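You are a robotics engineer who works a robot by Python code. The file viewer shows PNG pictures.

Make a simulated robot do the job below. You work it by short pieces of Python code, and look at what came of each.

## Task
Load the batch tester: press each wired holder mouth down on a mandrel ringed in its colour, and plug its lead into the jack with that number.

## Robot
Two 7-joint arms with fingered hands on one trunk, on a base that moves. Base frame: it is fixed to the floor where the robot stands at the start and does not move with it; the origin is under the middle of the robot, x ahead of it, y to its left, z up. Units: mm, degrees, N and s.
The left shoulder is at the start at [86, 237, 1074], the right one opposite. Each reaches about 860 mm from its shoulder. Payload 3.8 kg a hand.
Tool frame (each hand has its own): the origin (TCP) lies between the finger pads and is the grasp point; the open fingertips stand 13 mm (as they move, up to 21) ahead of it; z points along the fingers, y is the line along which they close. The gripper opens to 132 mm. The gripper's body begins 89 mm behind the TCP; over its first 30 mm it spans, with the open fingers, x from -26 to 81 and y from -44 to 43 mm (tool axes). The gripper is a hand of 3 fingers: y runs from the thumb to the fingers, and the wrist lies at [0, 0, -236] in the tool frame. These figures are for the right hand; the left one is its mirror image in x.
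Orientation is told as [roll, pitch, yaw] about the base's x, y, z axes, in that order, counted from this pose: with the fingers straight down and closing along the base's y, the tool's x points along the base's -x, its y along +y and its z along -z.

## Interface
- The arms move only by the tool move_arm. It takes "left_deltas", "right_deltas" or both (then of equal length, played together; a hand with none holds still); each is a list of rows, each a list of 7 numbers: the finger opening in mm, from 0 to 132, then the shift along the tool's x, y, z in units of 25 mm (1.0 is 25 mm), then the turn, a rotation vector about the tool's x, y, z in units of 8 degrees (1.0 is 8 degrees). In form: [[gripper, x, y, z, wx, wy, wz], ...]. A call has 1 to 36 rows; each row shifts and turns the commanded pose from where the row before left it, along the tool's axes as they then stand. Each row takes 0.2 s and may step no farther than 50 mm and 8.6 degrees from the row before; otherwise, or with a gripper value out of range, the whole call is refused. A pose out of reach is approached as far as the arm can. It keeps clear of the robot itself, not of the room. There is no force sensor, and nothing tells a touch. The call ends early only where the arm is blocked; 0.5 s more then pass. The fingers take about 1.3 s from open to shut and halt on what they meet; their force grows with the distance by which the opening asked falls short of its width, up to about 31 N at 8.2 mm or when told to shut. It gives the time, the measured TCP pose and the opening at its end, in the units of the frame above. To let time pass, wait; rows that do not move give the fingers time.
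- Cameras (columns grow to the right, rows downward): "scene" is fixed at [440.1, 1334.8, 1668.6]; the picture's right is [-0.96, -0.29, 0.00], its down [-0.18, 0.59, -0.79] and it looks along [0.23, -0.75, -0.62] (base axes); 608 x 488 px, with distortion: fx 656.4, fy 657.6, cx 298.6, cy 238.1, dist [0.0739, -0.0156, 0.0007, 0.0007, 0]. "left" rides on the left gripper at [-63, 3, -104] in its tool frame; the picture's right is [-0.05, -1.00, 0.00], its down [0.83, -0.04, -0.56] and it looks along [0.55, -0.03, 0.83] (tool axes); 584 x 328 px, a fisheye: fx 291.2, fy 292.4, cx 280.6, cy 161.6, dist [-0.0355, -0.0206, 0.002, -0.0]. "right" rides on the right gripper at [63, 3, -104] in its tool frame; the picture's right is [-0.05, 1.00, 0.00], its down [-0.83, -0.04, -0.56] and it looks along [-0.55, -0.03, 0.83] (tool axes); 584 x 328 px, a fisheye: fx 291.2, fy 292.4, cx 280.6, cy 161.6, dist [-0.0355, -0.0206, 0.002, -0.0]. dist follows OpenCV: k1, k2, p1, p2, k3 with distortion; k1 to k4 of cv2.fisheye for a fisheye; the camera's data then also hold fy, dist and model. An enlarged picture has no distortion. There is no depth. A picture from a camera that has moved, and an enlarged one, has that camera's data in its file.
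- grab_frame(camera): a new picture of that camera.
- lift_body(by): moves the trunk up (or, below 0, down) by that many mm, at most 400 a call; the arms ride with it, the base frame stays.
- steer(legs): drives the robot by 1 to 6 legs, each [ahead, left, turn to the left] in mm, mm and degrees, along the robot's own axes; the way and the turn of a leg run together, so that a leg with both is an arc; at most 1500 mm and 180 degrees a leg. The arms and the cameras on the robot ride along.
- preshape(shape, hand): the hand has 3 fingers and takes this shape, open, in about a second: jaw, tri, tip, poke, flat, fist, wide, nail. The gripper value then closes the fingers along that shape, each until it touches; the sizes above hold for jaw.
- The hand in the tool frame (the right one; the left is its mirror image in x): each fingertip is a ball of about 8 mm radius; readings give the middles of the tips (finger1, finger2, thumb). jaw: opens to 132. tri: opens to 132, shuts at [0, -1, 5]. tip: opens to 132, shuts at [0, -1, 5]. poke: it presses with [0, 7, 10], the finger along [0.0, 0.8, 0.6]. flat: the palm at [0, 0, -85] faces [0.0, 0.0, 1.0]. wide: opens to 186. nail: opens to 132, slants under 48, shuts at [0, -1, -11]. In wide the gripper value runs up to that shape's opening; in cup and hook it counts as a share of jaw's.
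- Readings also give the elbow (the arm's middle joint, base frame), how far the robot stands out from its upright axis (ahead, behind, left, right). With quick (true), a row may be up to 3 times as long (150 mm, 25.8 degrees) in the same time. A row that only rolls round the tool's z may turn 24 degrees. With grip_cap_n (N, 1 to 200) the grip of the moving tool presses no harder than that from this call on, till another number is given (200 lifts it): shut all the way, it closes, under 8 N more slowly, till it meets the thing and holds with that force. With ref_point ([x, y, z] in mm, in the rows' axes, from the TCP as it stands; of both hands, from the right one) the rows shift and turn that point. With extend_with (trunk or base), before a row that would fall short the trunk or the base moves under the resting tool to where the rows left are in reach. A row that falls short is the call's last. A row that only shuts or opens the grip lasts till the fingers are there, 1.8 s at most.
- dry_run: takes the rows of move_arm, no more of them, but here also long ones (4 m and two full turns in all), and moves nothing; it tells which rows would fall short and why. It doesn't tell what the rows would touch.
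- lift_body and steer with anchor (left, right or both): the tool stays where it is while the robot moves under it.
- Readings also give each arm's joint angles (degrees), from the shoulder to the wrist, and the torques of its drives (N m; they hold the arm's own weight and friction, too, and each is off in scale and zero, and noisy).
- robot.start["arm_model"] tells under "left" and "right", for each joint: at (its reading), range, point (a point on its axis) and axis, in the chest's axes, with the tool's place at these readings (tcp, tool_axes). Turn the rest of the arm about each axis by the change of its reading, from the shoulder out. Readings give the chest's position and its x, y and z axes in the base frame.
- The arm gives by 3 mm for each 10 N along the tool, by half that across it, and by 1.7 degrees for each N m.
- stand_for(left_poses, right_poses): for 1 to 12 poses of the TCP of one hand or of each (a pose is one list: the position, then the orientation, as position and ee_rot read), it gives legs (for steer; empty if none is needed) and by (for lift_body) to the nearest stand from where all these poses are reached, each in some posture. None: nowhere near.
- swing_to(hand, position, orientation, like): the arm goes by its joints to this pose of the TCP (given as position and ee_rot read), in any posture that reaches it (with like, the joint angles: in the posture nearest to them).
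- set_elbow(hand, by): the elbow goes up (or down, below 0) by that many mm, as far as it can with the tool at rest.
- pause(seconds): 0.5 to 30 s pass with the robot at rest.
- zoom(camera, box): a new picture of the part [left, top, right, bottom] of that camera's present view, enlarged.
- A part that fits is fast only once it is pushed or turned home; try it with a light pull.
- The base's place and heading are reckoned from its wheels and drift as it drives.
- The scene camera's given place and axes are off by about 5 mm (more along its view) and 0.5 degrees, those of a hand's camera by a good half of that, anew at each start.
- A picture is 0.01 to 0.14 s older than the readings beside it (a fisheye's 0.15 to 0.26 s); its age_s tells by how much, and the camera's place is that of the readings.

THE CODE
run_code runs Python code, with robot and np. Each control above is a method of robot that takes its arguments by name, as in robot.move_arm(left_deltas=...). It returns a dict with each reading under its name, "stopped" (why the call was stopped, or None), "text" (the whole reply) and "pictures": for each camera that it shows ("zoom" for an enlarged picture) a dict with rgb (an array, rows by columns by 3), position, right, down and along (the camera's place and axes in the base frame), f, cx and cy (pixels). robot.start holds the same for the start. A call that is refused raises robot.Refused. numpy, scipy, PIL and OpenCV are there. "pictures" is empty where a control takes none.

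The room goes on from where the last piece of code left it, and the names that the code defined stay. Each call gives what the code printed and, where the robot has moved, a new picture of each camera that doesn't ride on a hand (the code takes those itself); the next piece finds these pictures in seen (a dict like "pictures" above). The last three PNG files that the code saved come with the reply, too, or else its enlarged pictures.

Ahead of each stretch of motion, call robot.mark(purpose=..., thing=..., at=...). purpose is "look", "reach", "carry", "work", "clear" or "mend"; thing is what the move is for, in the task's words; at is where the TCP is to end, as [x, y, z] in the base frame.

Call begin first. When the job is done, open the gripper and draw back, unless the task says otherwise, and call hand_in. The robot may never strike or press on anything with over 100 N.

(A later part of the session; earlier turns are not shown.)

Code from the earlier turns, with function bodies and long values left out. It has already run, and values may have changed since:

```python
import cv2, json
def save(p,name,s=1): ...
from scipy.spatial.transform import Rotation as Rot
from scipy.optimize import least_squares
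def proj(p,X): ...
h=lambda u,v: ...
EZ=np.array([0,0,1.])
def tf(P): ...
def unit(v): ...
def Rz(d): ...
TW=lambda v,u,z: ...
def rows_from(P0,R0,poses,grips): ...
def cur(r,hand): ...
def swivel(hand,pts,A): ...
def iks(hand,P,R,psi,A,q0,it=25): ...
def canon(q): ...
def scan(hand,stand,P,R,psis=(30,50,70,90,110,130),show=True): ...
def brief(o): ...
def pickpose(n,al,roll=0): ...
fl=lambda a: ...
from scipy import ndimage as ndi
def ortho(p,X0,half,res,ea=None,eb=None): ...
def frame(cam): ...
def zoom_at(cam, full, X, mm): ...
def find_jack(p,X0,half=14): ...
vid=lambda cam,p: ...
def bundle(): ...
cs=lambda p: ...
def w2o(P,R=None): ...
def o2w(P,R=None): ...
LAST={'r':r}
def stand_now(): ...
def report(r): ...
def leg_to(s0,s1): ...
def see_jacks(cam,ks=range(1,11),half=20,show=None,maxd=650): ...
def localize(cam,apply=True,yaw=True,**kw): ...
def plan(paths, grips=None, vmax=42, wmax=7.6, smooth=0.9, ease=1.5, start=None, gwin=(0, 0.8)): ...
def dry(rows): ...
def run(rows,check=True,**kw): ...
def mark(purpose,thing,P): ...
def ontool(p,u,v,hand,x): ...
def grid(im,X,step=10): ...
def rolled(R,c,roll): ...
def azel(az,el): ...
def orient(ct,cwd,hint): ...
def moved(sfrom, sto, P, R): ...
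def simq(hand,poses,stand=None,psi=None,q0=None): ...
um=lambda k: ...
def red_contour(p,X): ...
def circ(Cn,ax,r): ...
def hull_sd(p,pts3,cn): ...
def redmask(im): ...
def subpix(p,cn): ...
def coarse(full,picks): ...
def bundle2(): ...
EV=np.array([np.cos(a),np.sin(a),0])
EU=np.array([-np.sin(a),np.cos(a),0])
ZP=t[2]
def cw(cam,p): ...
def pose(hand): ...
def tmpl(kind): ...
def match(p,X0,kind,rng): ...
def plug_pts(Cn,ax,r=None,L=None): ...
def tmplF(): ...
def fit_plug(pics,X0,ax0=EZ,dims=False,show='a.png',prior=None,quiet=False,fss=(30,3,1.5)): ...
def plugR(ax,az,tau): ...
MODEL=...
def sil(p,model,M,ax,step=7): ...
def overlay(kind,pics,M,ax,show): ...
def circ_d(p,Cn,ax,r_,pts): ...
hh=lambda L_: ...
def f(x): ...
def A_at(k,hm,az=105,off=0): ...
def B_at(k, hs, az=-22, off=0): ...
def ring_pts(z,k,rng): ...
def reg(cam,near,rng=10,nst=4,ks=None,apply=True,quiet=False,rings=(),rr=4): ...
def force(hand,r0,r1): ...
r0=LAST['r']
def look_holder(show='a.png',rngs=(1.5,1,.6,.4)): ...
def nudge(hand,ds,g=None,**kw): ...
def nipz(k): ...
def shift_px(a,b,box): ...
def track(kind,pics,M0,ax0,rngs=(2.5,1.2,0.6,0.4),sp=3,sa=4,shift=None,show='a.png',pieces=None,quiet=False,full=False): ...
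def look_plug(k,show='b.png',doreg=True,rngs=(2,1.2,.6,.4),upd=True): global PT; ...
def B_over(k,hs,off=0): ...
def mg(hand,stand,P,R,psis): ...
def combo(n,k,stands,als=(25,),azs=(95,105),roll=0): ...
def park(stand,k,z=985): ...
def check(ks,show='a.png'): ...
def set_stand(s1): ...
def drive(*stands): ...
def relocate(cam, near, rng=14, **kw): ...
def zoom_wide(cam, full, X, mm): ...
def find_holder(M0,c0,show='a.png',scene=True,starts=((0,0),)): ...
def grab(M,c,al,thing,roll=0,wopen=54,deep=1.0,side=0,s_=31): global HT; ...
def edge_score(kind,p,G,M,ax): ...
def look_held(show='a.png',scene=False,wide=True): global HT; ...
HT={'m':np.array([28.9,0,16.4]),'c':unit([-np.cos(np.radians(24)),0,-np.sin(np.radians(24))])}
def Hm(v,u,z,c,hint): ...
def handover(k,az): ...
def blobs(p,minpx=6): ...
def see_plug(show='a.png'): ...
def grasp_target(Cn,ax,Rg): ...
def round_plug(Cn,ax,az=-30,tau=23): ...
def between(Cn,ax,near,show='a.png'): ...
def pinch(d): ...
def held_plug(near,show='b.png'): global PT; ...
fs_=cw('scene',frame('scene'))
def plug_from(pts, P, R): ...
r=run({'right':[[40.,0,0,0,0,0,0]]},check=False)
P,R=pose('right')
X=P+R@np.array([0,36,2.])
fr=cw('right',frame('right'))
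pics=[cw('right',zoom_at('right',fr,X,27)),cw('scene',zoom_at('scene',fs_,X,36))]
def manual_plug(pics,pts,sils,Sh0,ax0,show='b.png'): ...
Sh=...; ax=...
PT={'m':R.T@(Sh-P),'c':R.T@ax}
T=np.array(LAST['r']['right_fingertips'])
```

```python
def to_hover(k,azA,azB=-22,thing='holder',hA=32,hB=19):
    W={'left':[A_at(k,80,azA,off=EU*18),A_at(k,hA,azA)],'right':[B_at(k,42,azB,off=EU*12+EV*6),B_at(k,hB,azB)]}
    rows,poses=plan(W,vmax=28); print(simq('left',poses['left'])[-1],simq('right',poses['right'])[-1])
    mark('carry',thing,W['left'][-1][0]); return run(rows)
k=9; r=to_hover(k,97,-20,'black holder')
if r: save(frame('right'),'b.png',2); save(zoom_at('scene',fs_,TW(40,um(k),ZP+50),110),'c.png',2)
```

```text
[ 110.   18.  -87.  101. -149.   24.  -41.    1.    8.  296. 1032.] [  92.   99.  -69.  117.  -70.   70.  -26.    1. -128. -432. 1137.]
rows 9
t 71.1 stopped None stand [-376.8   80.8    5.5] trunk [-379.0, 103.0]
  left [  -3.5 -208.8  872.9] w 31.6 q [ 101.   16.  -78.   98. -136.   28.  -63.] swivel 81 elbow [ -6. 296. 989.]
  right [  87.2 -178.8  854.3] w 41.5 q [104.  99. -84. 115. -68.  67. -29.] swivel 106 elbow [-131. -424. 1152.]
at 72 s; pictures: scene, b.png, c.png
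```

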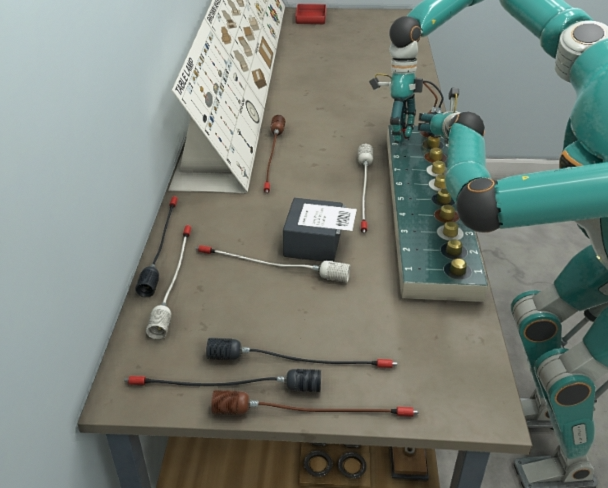

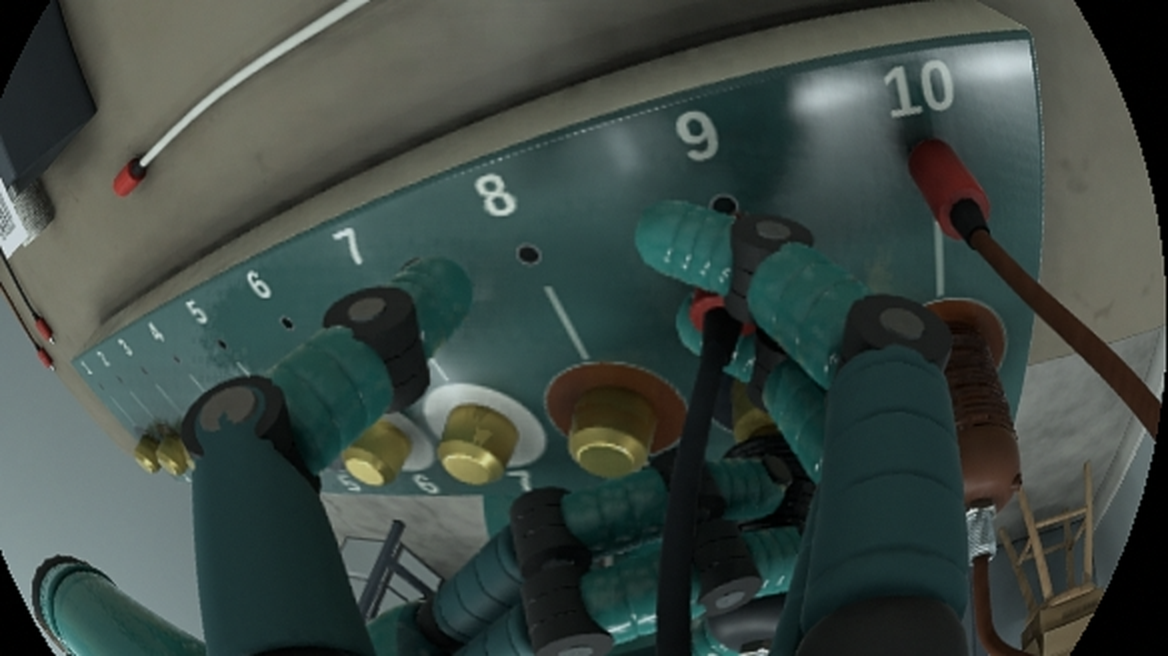

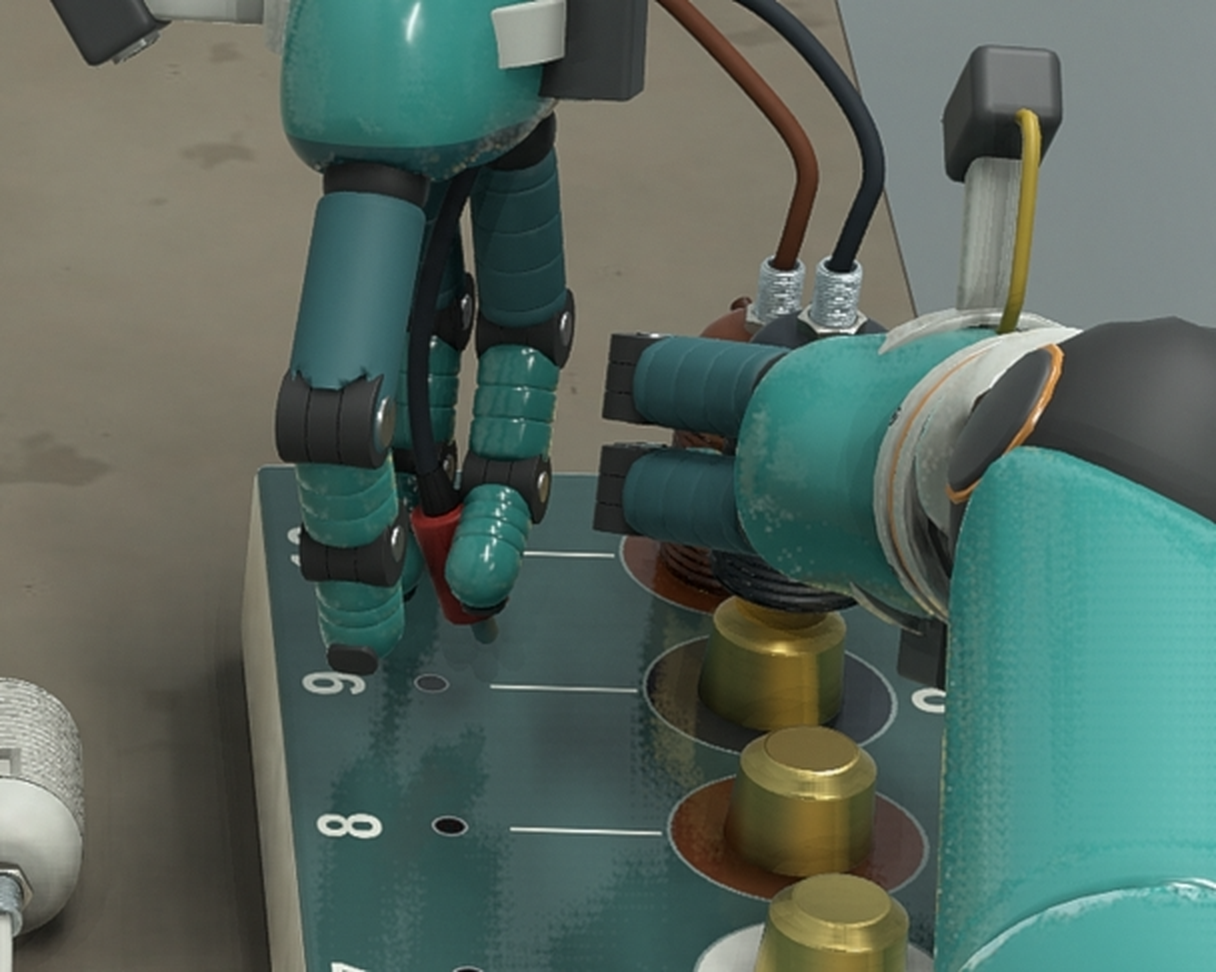

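```python
print(LAST['r']['right_fingertips']); reg('right',um(9),rng=5); P,R=pose('right'); X=P+R@np.array([0,32,4.]); fr=cw('right',frame('right'))
print('tool axes v,u,z',[np.round([R[:,i]@EV,R[:,i]@EU,R[2,i]],2).tolist() for i in range(3)])
pics=[cw('right',zoom_at('right',fr,X,27)),cw('scene',zoom_at('scene',fs_,X,36))]
save(pics[0],'a.png',2); save(pics[1],'b.png',2); save(frame('left'),'c.png',2)
```

```text
[[12.5, 22.5, 3.8], [-12.6, 32.9, 5.2], [-0.2, -29.5, 3.8]]
right marks J8 N8 F8 F10 F7 J6 rings [] shift(v,u,z) [ 0.2  0.5 -0.3] total rot [-0.26, 0.08, 0.3] rms 0.05
tool axes v,u,z [[0.93, -0.34, -0.13], [-0.36, -0.9, -0.23], [-0.04, 0.26, -0.97]]
at 74 s; pictures: a.png, b.png, c.png
```

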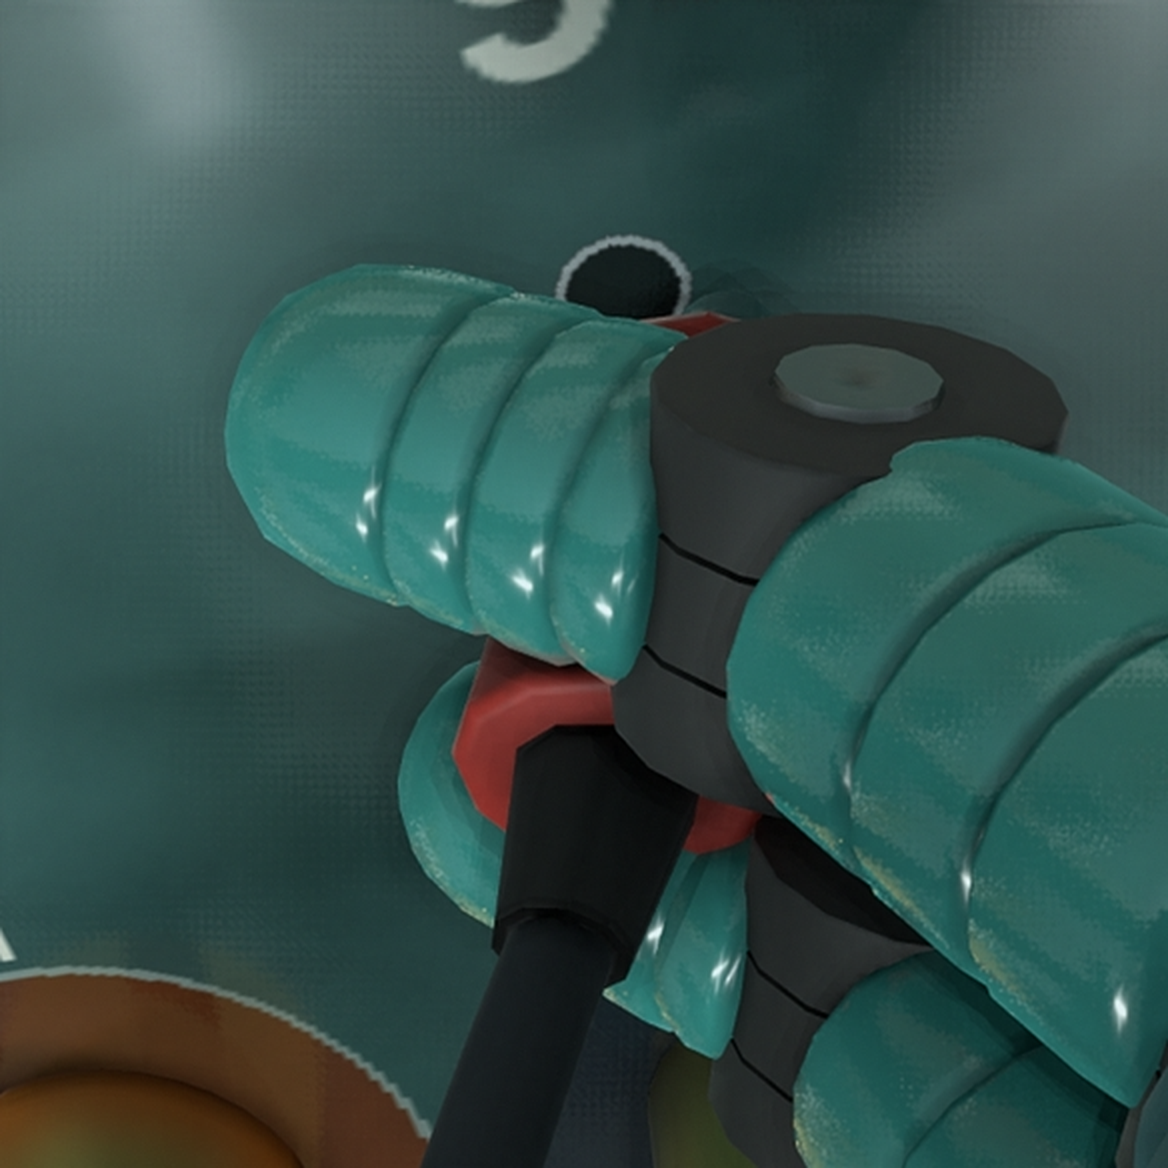

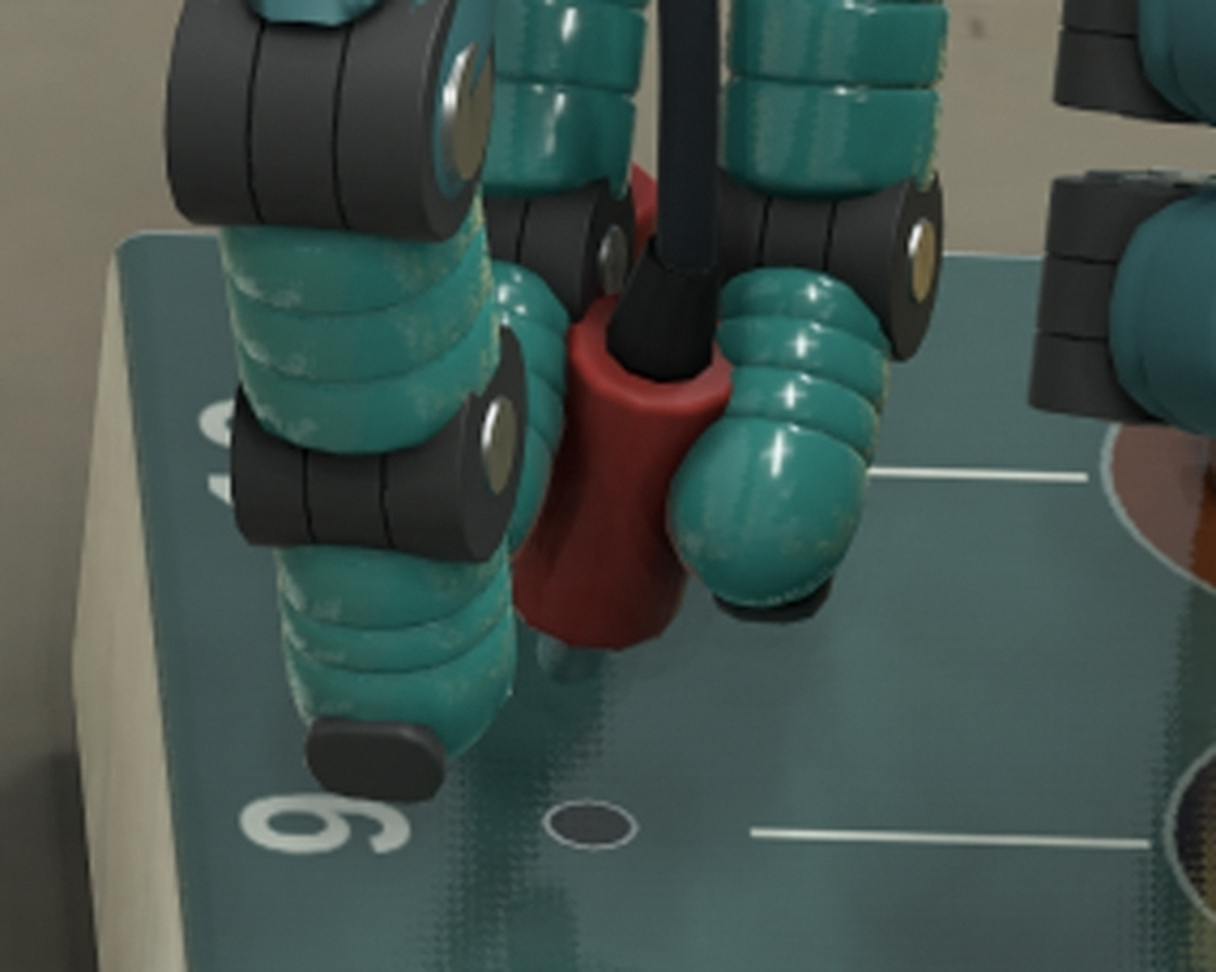

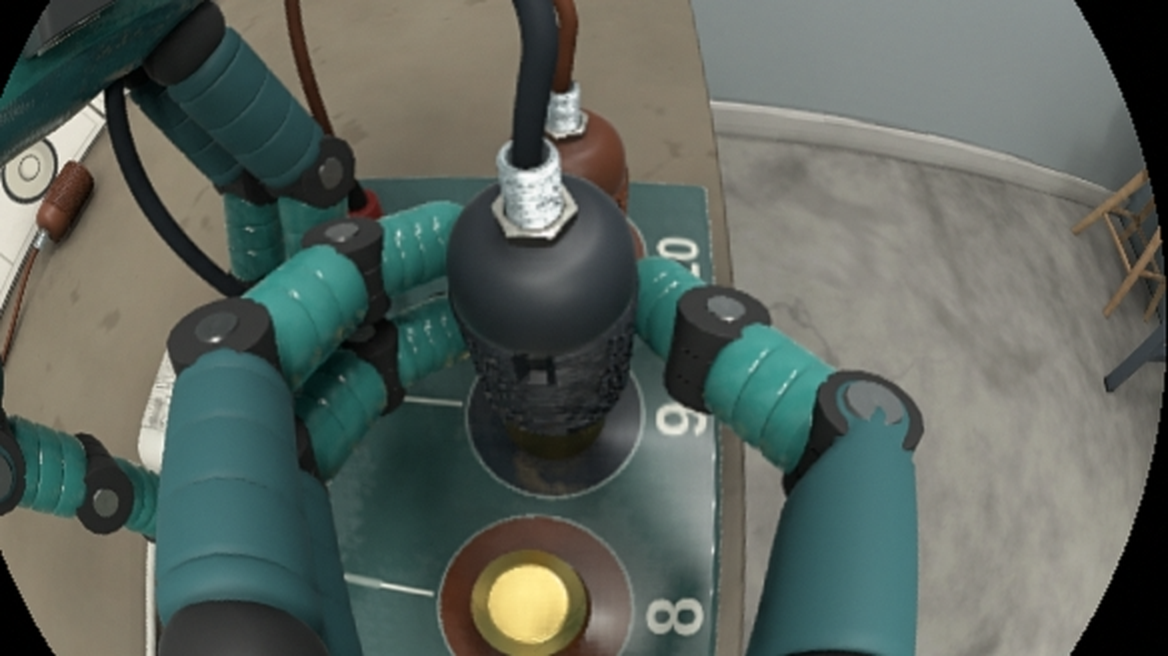

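```python
mark('mend','plug',pose('right')[0])
r=run({'right':[[20.,0,0.2,0.0,0,0,0],[8.,0,0.3,0,0,0,0],[0.,0,0.3,0,0,0,0],[0.,0,0,0,0,0,0]]},check=False,grip_cap_n=12); print(r['right_fingertips'])
reg('left',um(8),rng=5,rings=(9,8,7)); M,c=look_held(wide=False,scene=0.3); print('um',um(k))
reg('right',um(9),rng=5); P,R=pose('right'); X=P+R@np.array([0,10,4.]); fr=cw('right',frame('right'))
pics=[cw('right',zoom_at('right',fr,X,27)),cw('scene',zoom_at('scene',fs_,X,36))]
save(pics[0],'b.png',2); save(pics[1],'c.png',2)
```

```text
rows 4
t 75.0 stopped None stand [-376.8   80.8    5.5] trunk [-379.0, 103.0]
  left [  -3.4 -208.7  873.2] w 31.6 q [ 101.   16.  -78.   98. -136.   28.  -63.] swivel 81 elbow [ -6. 296. 989.]
  right [  81.4 -197.2  850. ] w 0.1 q [103. 102. -84. 115. -68.  67. -32.] swivel 107 elbow [-145. -431. 1154.]
[[11.2, 3.3, 5.3], [-12.1, 14.9, 6.8], [-0.7, -7.9, 4.1]]
left marks F9 rings [(9, 25, 0.09), (8, 30, 0.12)] shift(v,u,z) [ 1.5  0.  -0.8] total rot [-0.09, -0.02, 0.61] rms 0.06
holder base [  -1.7 -210.   840.3] tilt v,u deg [0.  1.6] n [107, 71] good 126 view shifts [-0.   0.   0.3 -0.7]
  in tool [28.2 -2.  15. ] [-0.888, 0.092, -0.451] [1.55, 1.55, 1.55, 1.25, 1.55, 1.55, 1.55]
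um -210.00235251160993
right marks J8 F10 J7 N7 J6 N6 rings [] shift(v,u,z) [-0.9  1.3  1.3] total rot [-0.17, 0.13, 0.21] rms 0.03
at 76 s; pictures: scene, a.png, b.png, c.png
```

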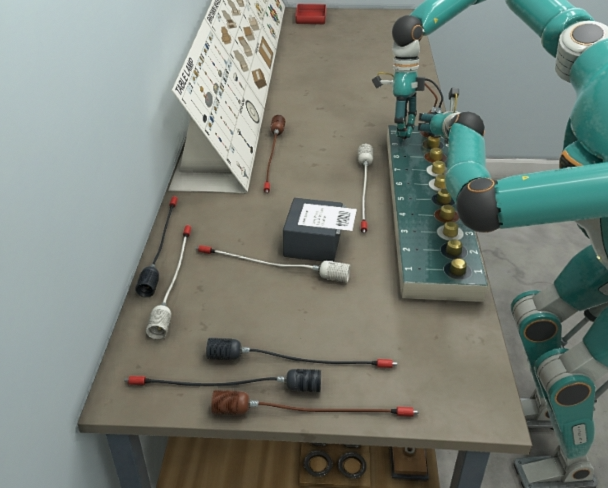

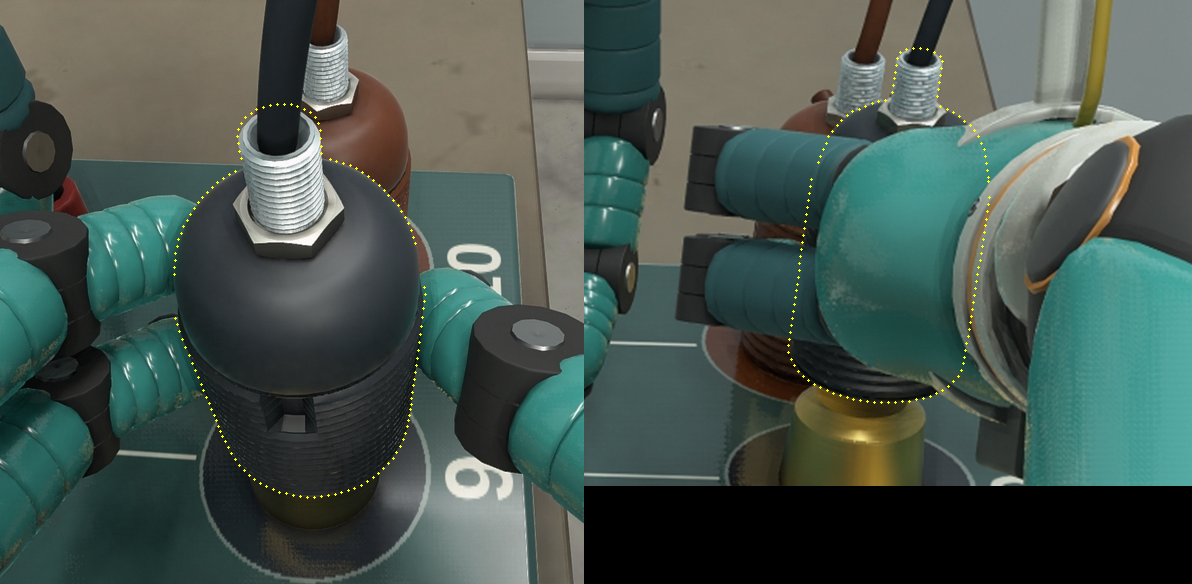

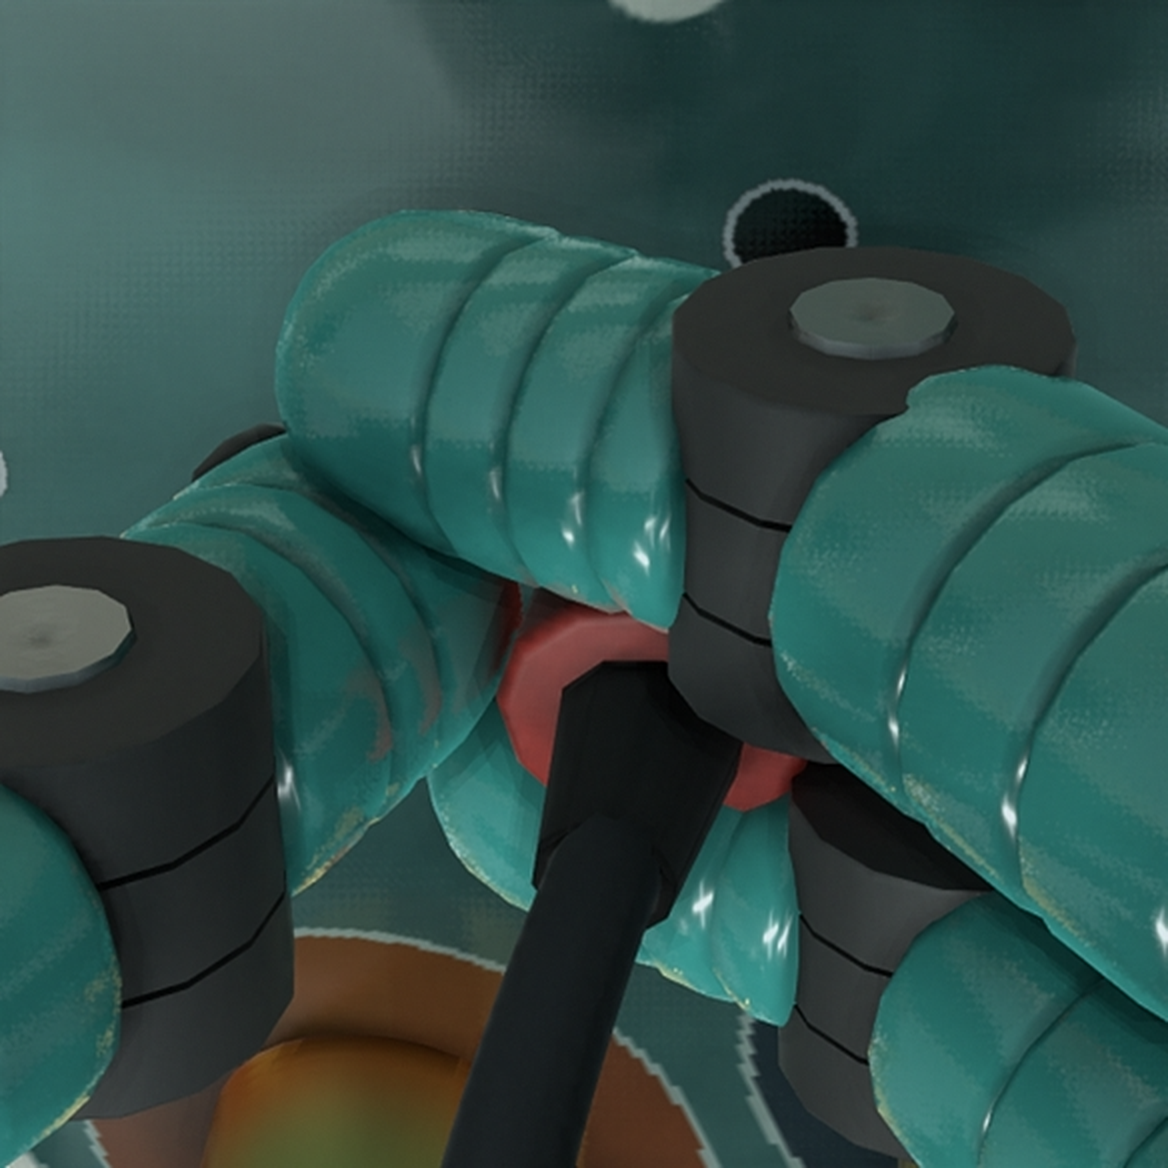

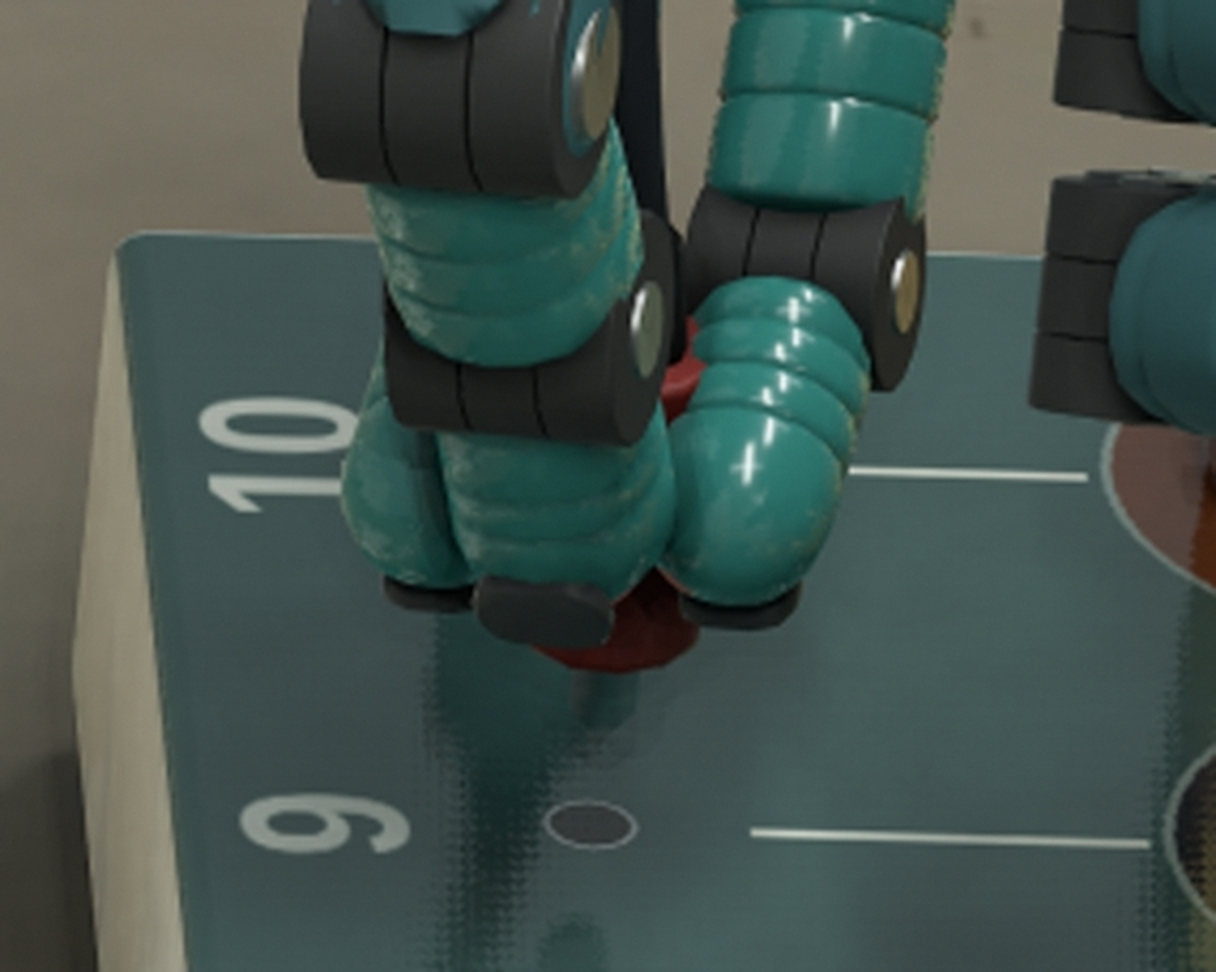

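```python
def A_over(k,hm):
    P,R=pose('left'); c=R@HT['c']; R2=Rot.from_rotvec(np.cross(c,EZ)).as_matrix()@R; return TW(0,um(k),ZP+hm)-R2@HT['m'],R2
def seat_h(k,show='a.png'):
    # height of the holder from its nipple and rim in the scene camera, with the axis taken on the mandrel
    z=cw('scene',zoom_at('scene',cw('scene',frame('scene')),TW(0,um(k),ZP+36),52)); G=ndi.gaussian_filter(np.sqrt(z['rgb'].astype(float)+4),(1,1,0)); hs=np.arange(-3,12,0.25)
    sc_=[max(edge_score('holder',z,G,TW(dv,um(k),ZP+h_),EZ) for dv in(-.6,0,.6)) for h_ in hs]; h_=hs[int(np.argmax(sc_))]
    if show: overlay('holder',[z],TW(0,um(k),ZP-0.3),EZ,show)
    return h_
def press_holder(k,thing,hs=(24,17,11,6,1.5,-3,-7,-10.5)):
    global r0
    r0=LAST['r']; P,R=pose('left'); rows={'left':rows_from(P,R,[A_over(k,h_) for h_ in hs],[0]*len(hs))}
    mark('work',thing,A_over(k,0)[0]); r=run(rows)
    if r is None: return
    P,R=pose('left'); print('  mouth by hand',tf(P+R@HT['m'])-[0,um(k),ZP],'force',force('left',r0,r)[0],'seat height by scene',seat_h(k)); return r
r=press_holder(k,'black holder'); print(r['right_fingertips'])
reg('right',um(9),rng=5); P,R=pose('right'); X=P+R@np.array([0,10,6.]); fr=cw('right',frame('right'))
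pics=[cw('right',zoom_at('right',fr,X,27)),cw('scene',zoom_at('scene',fs_,X,30))]
save(pics[0],'b.png',2); save(np.clip((pics[1]['rgb']/255.)**0.6*300-30,0,255).astype(np.uint8),'c.png',2)
```

```text
rows 8
t 78.0 stopped None stand [-376.8   80.8    5.5] trunk [-379.0, 103.0]
  left [  -1.  -209.1  839.8] w 31.9 q [  99.   14.  -80.   95. -137.   26.  -65.] swivel 80 elbow [-14. 297. 971.]
  right [  80.  -195.8  851.7] w 0.1 q [103. 102. -84. 115. -68.  66. -32.] swivel 108 elbow [-147. -434. 1151.]
  mouth by hand [ 0.1 -0.  -2.1] force [ -3.    0.1 -15. ] seat height by scene 2.0
[[12.0, 1.3, 4.2], [-12.1, 6.6, 5.0], [-0.1, -2.6, 3.0]]
right marks J8 F10 J7 N7 rings [] shift(v,u,z) [ 0.7 -2.2 -1.5] total rot [-0.21, 0.08, 0.24] rms 0.03
at 78 s; pictures: scene, a.png, b.png, c.png
```

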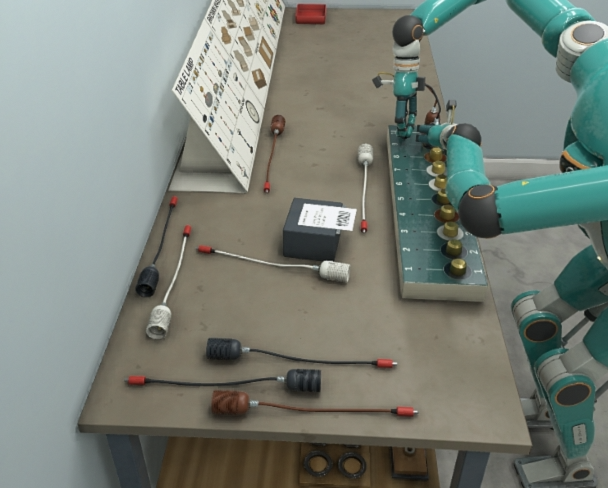

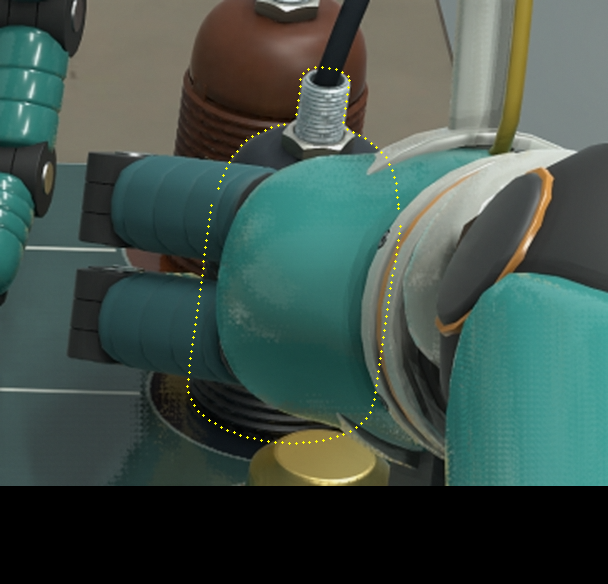

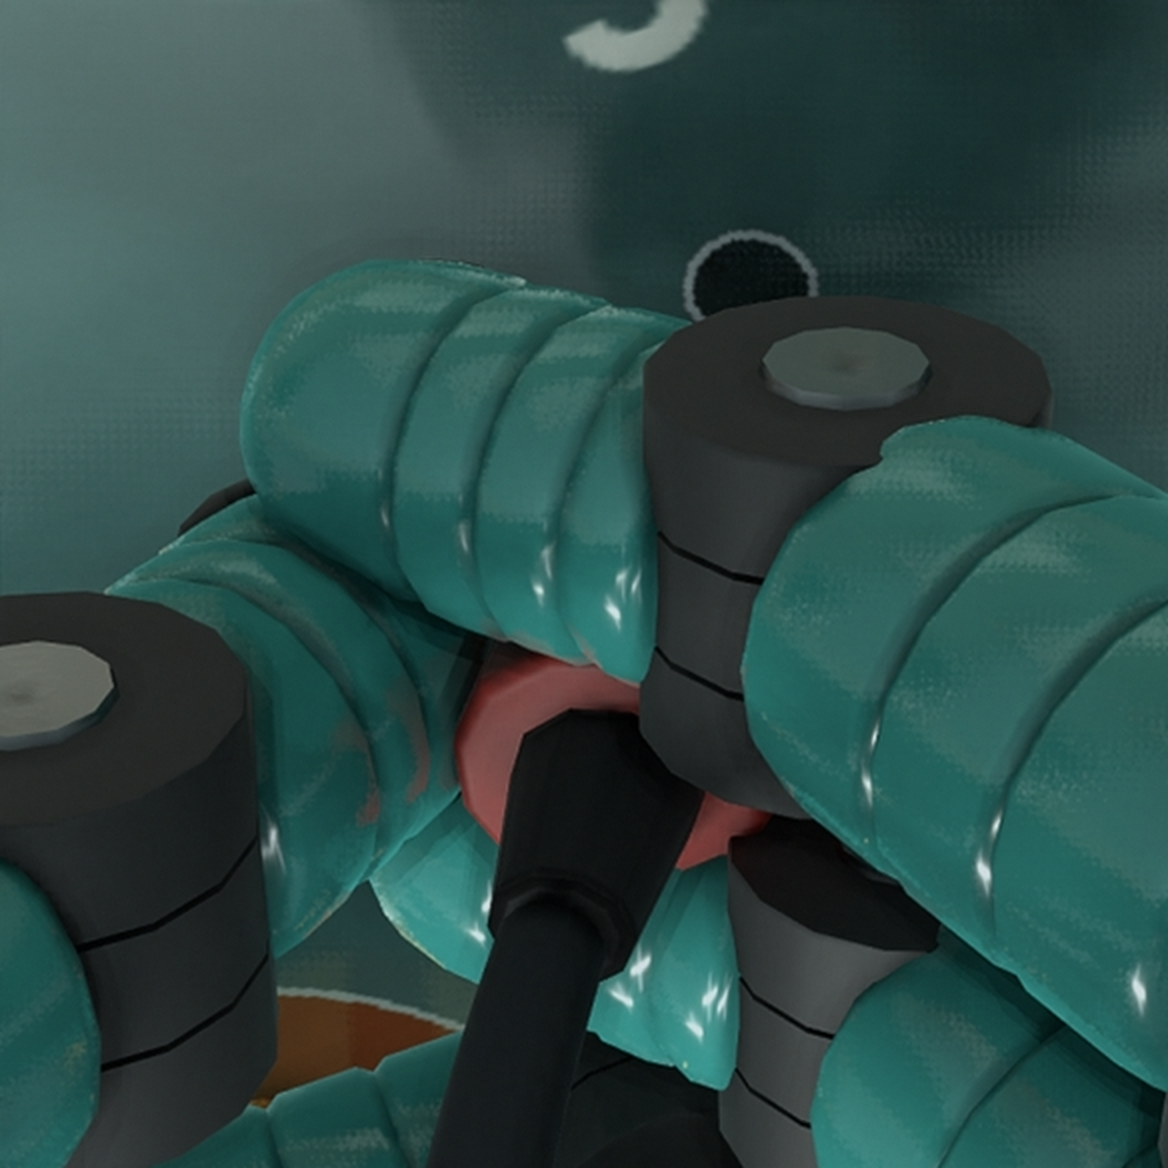

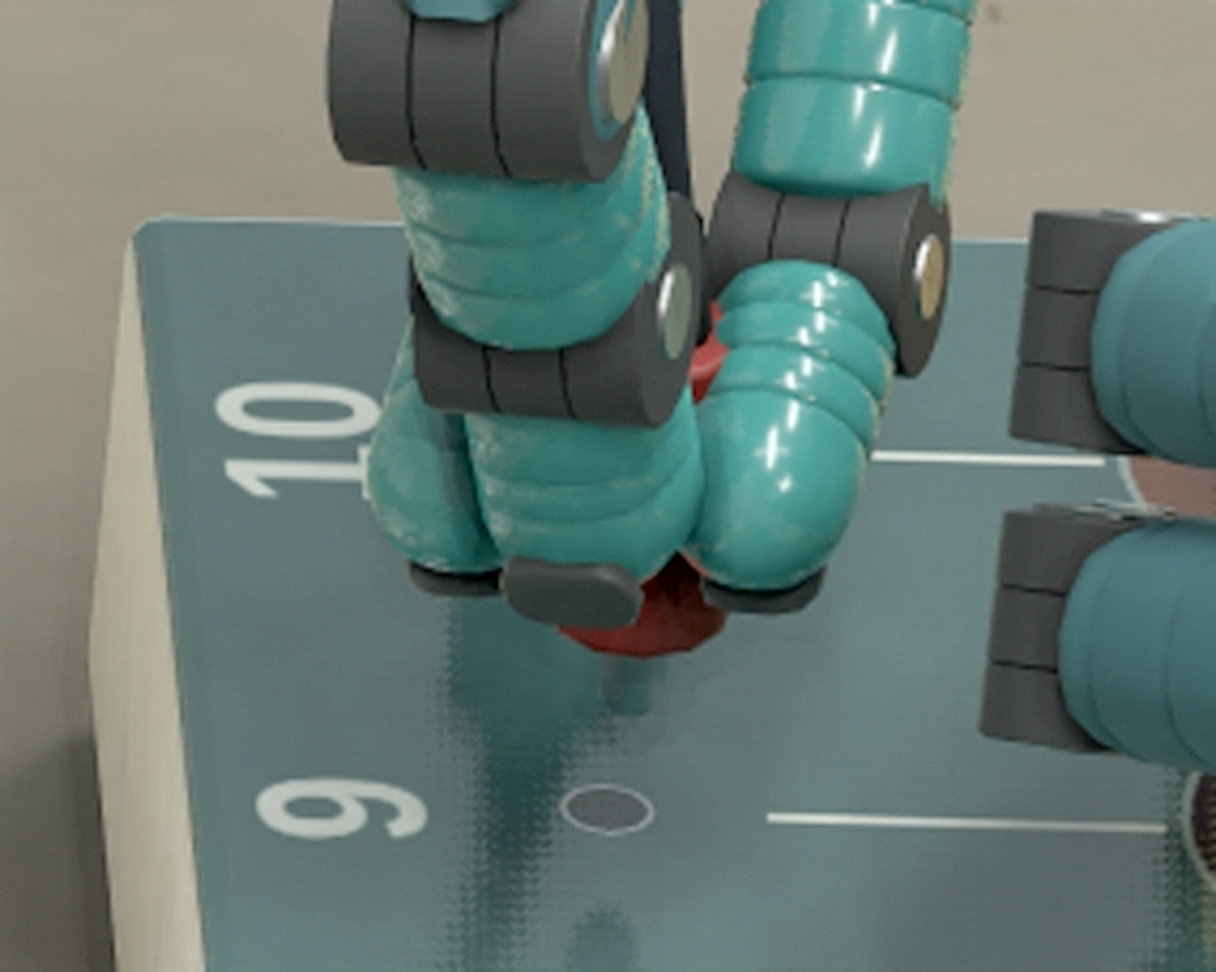

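```python
Sh,ax=manual_plug(pics,[(1,-6.2,628,692,1),(0,36.2,557,935,.3),(0,26.2,612,788,.3)],
   [(1,0,[(560,628),(600,650),(640,656),(690,648),(715,636),(726,620)]),(0,0,[(487,643),(457,735),(465,800),(497,840),(680,868),(725,858),(765,825)]),(0,1,[(523,735),(497,880),(490,925),(700,795),(640,935),(620,970)])],P+R@np.array([0,14,15.]),R@unit([0,-.25,-1]),show='b.png')
PT={'m':R.T@(Sh-P),'c':R.T@ax}; T=np.array(LAST['r']['right_fingertips']); print(PT['m'],np.round(PT['c'],3).tolist(),'tips above shoulder',(T-PT['m'])@PT['c'])
print('tilt',np.degrees([ax@EV,ax@EU]),'tip',tf(Sh-ax*8.7)-[74,um(k),ZP])
```

```text
res [ 0.  -4.8  1.2 -1.3 -0.9 -1.7 -1.6 -1.7 -1.7 -1.5 -0.2 -0.3 -2.3 -2.   1.6  2.2 -5.9 -1.   2.9 -2.9 -1.5  0.6 -2.9 -2.5 -0.6  1.2 -3.7] shift [ 3.  -9.3]
[ 0.3 17.6 20. ] [-0.121, -0.251, -0.96] tips above shoulder [17.8 18.6 21.4]
tilt [0.7 1.1] tip [-0.2  1.   8.1]
at 78 s; pictures: b.png
```

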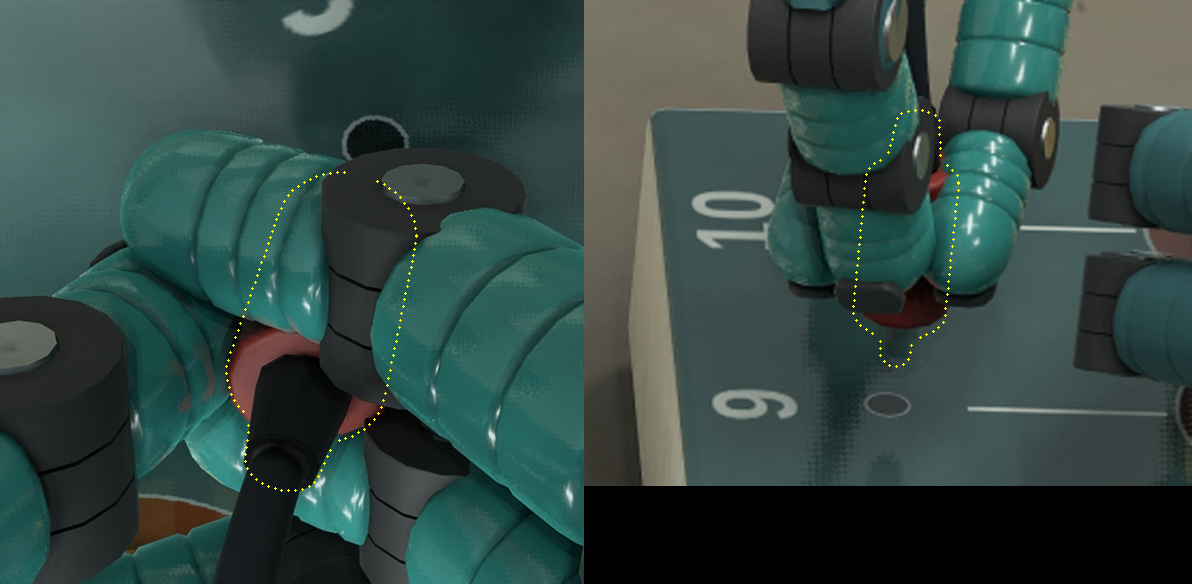

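```python
rb0=LAST['r']; Pl,Rl=pose('left'); P,R=pose('right')
ds=[EV*0.5-EU*0.4-EZ*3.5,-EZ*3.5,-EZ*2,-EZ*2,-EZ*2.5,-EZ*2.5]
rows={'right':[[0.]+fl(R.T@d/25)+[0,0,0] for d in ds],'left':[[0.]+fl(Rl.T@EZ*d/25)+[0,0,0] for d in (4,4,0,0,0,0)]}
mark('work','plug',P-EZ*18); r=run(rows,check=False); print('force',force('right',rb0,r),r['right_fingertips'])
def peek(k,name='c.png'):
    z=cw('scene',zoom_at('scene',fs_,TW(74,um(k),ZP+12),30)); im=np.clip((z['rgb']/255.)**0.6*300-30,0,255).astype(np.uint8); im=cv2.resize(im,None,fx=2,fy=2,interpolation=cv2.INTER_CUBIC)
    for Xs,q,n,pi in sil(z,MODEL['plug'][:2],TW(74,um(k),ZP-0.4),EZ): cv2.circle(im,(int(round(q[0]*2+.5)),int(round(q[1]*2+.5))),1,(255,255,0),-1)
    save(im,name)
peek(k); save(frame('right'),'b.png',2)
```

```text
rows 6
t 79.4 stopped None stand [-376.8   80.8    5.5] trunk [-379.0, 103.0]
  left [  -1.8 -210.1  840.4] w 31.9 q [ 100.   14.  -81.   95. -136.   26.  -64.] swivel 81 elbow [ -8. 292. 981.]
  right [  81.4 -198.8  835.5] w 0.1 q [101. 101. -85. 115. -69.  64. -33.] swivel 109 elbow [-141. -434. 1153.]
force (array([ 0.5, -0.3, -3.2]), array([-0.9, -0.3, -1. , -0.1, -0.4,  0.1,  0. ])) [[12.0, 1.3, 4.2], [-12.0, 6.3, 3.8], [-0.1, -2.6, 3.0]]
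at 79 s; pictures: scene, c.png, b.png
```

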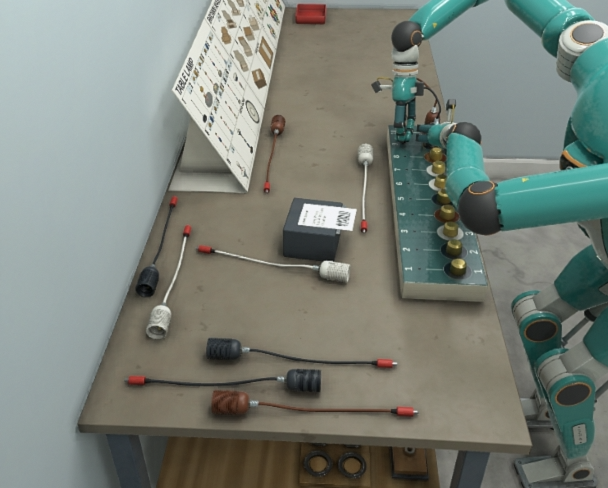

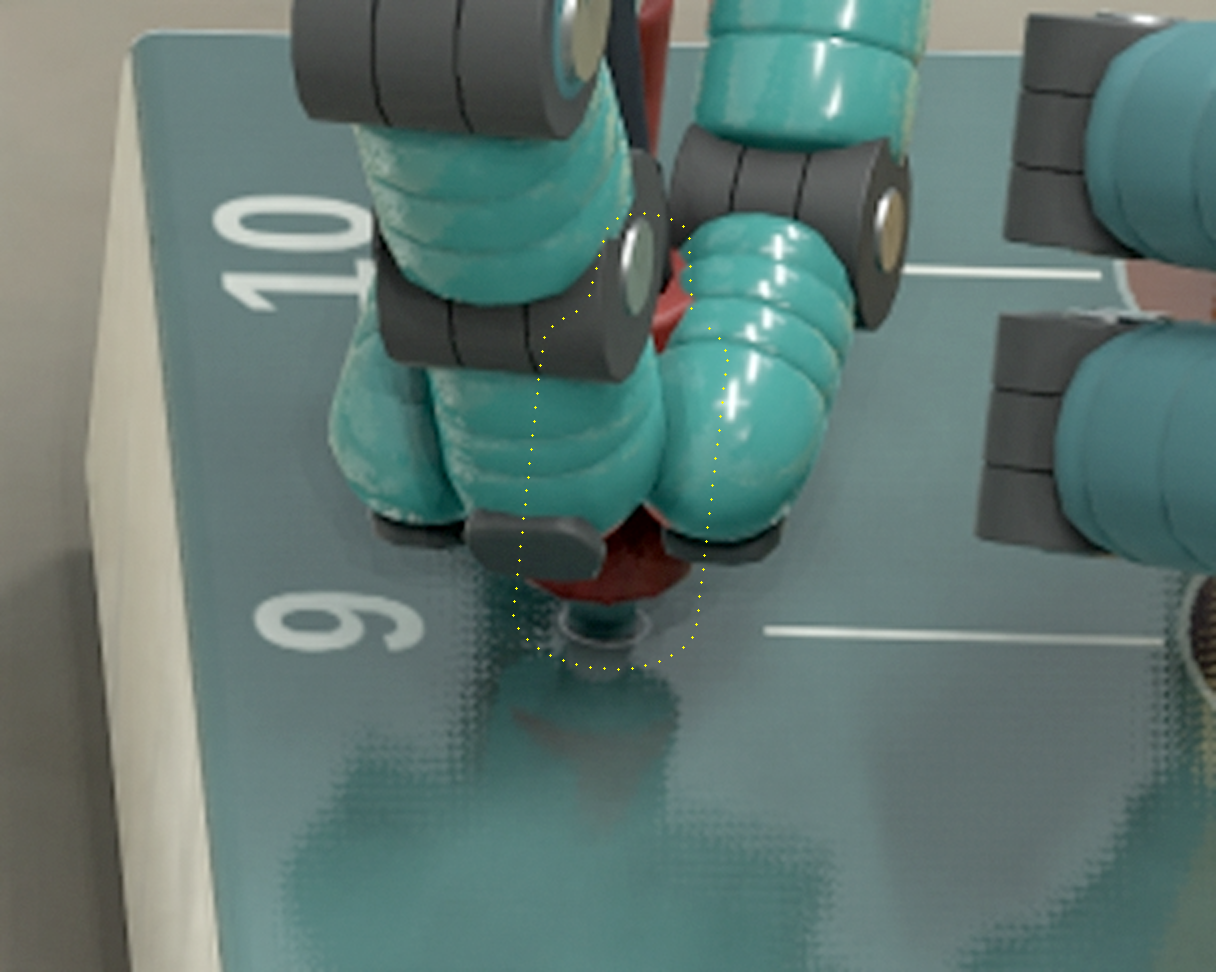

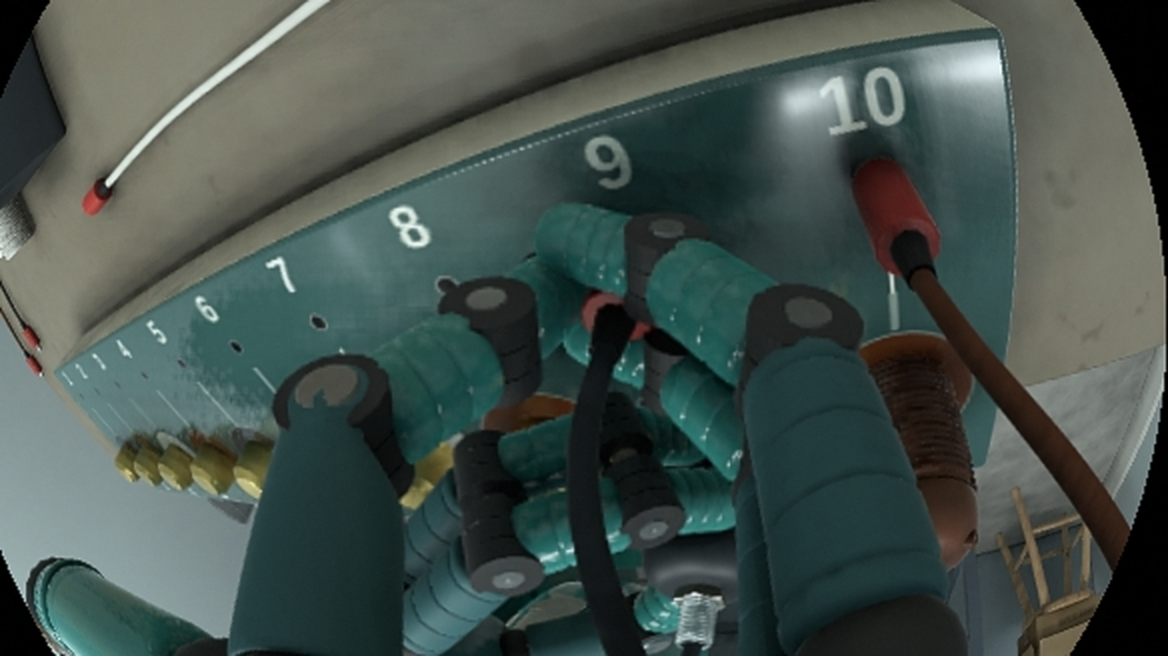

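```python
r=nudge('right',[-EZ*3,-EZ*3,-EZ*2.5,-EZ*2.5]); print('force',force('right',rb0,r),r['right_fingertips']); peek(k)
```

```text
rows 4
t 80.5 stopped None stand [-376.8   80.8    5.5] trunk [-379.0, 103.0]
  left [  -1.8 -210.1  840.3] w 31.8 q [ 100.   14.  -81.   95. -136.   26.  -64.] swivel 81 elbow [ -8. 292. 981.]
  right [  82.1 -197.9  831.4] w 0.1 q [100. 100. -85. 115. -69.  64. -32.] swivel 109 elbow [-139. -431. 1151.]
force (array([ -0.8,   1.1, -12.1]), array([-3.8, -1.9, -4.1,  1.2, -0.8,  0.2,  0. ])) [[12.9, 1.3, 4.7], [-12.3, 4.2, 3.2], [-0.1, -2.6, 3.0]]
at 80 s; pictures: scene, c.png
```

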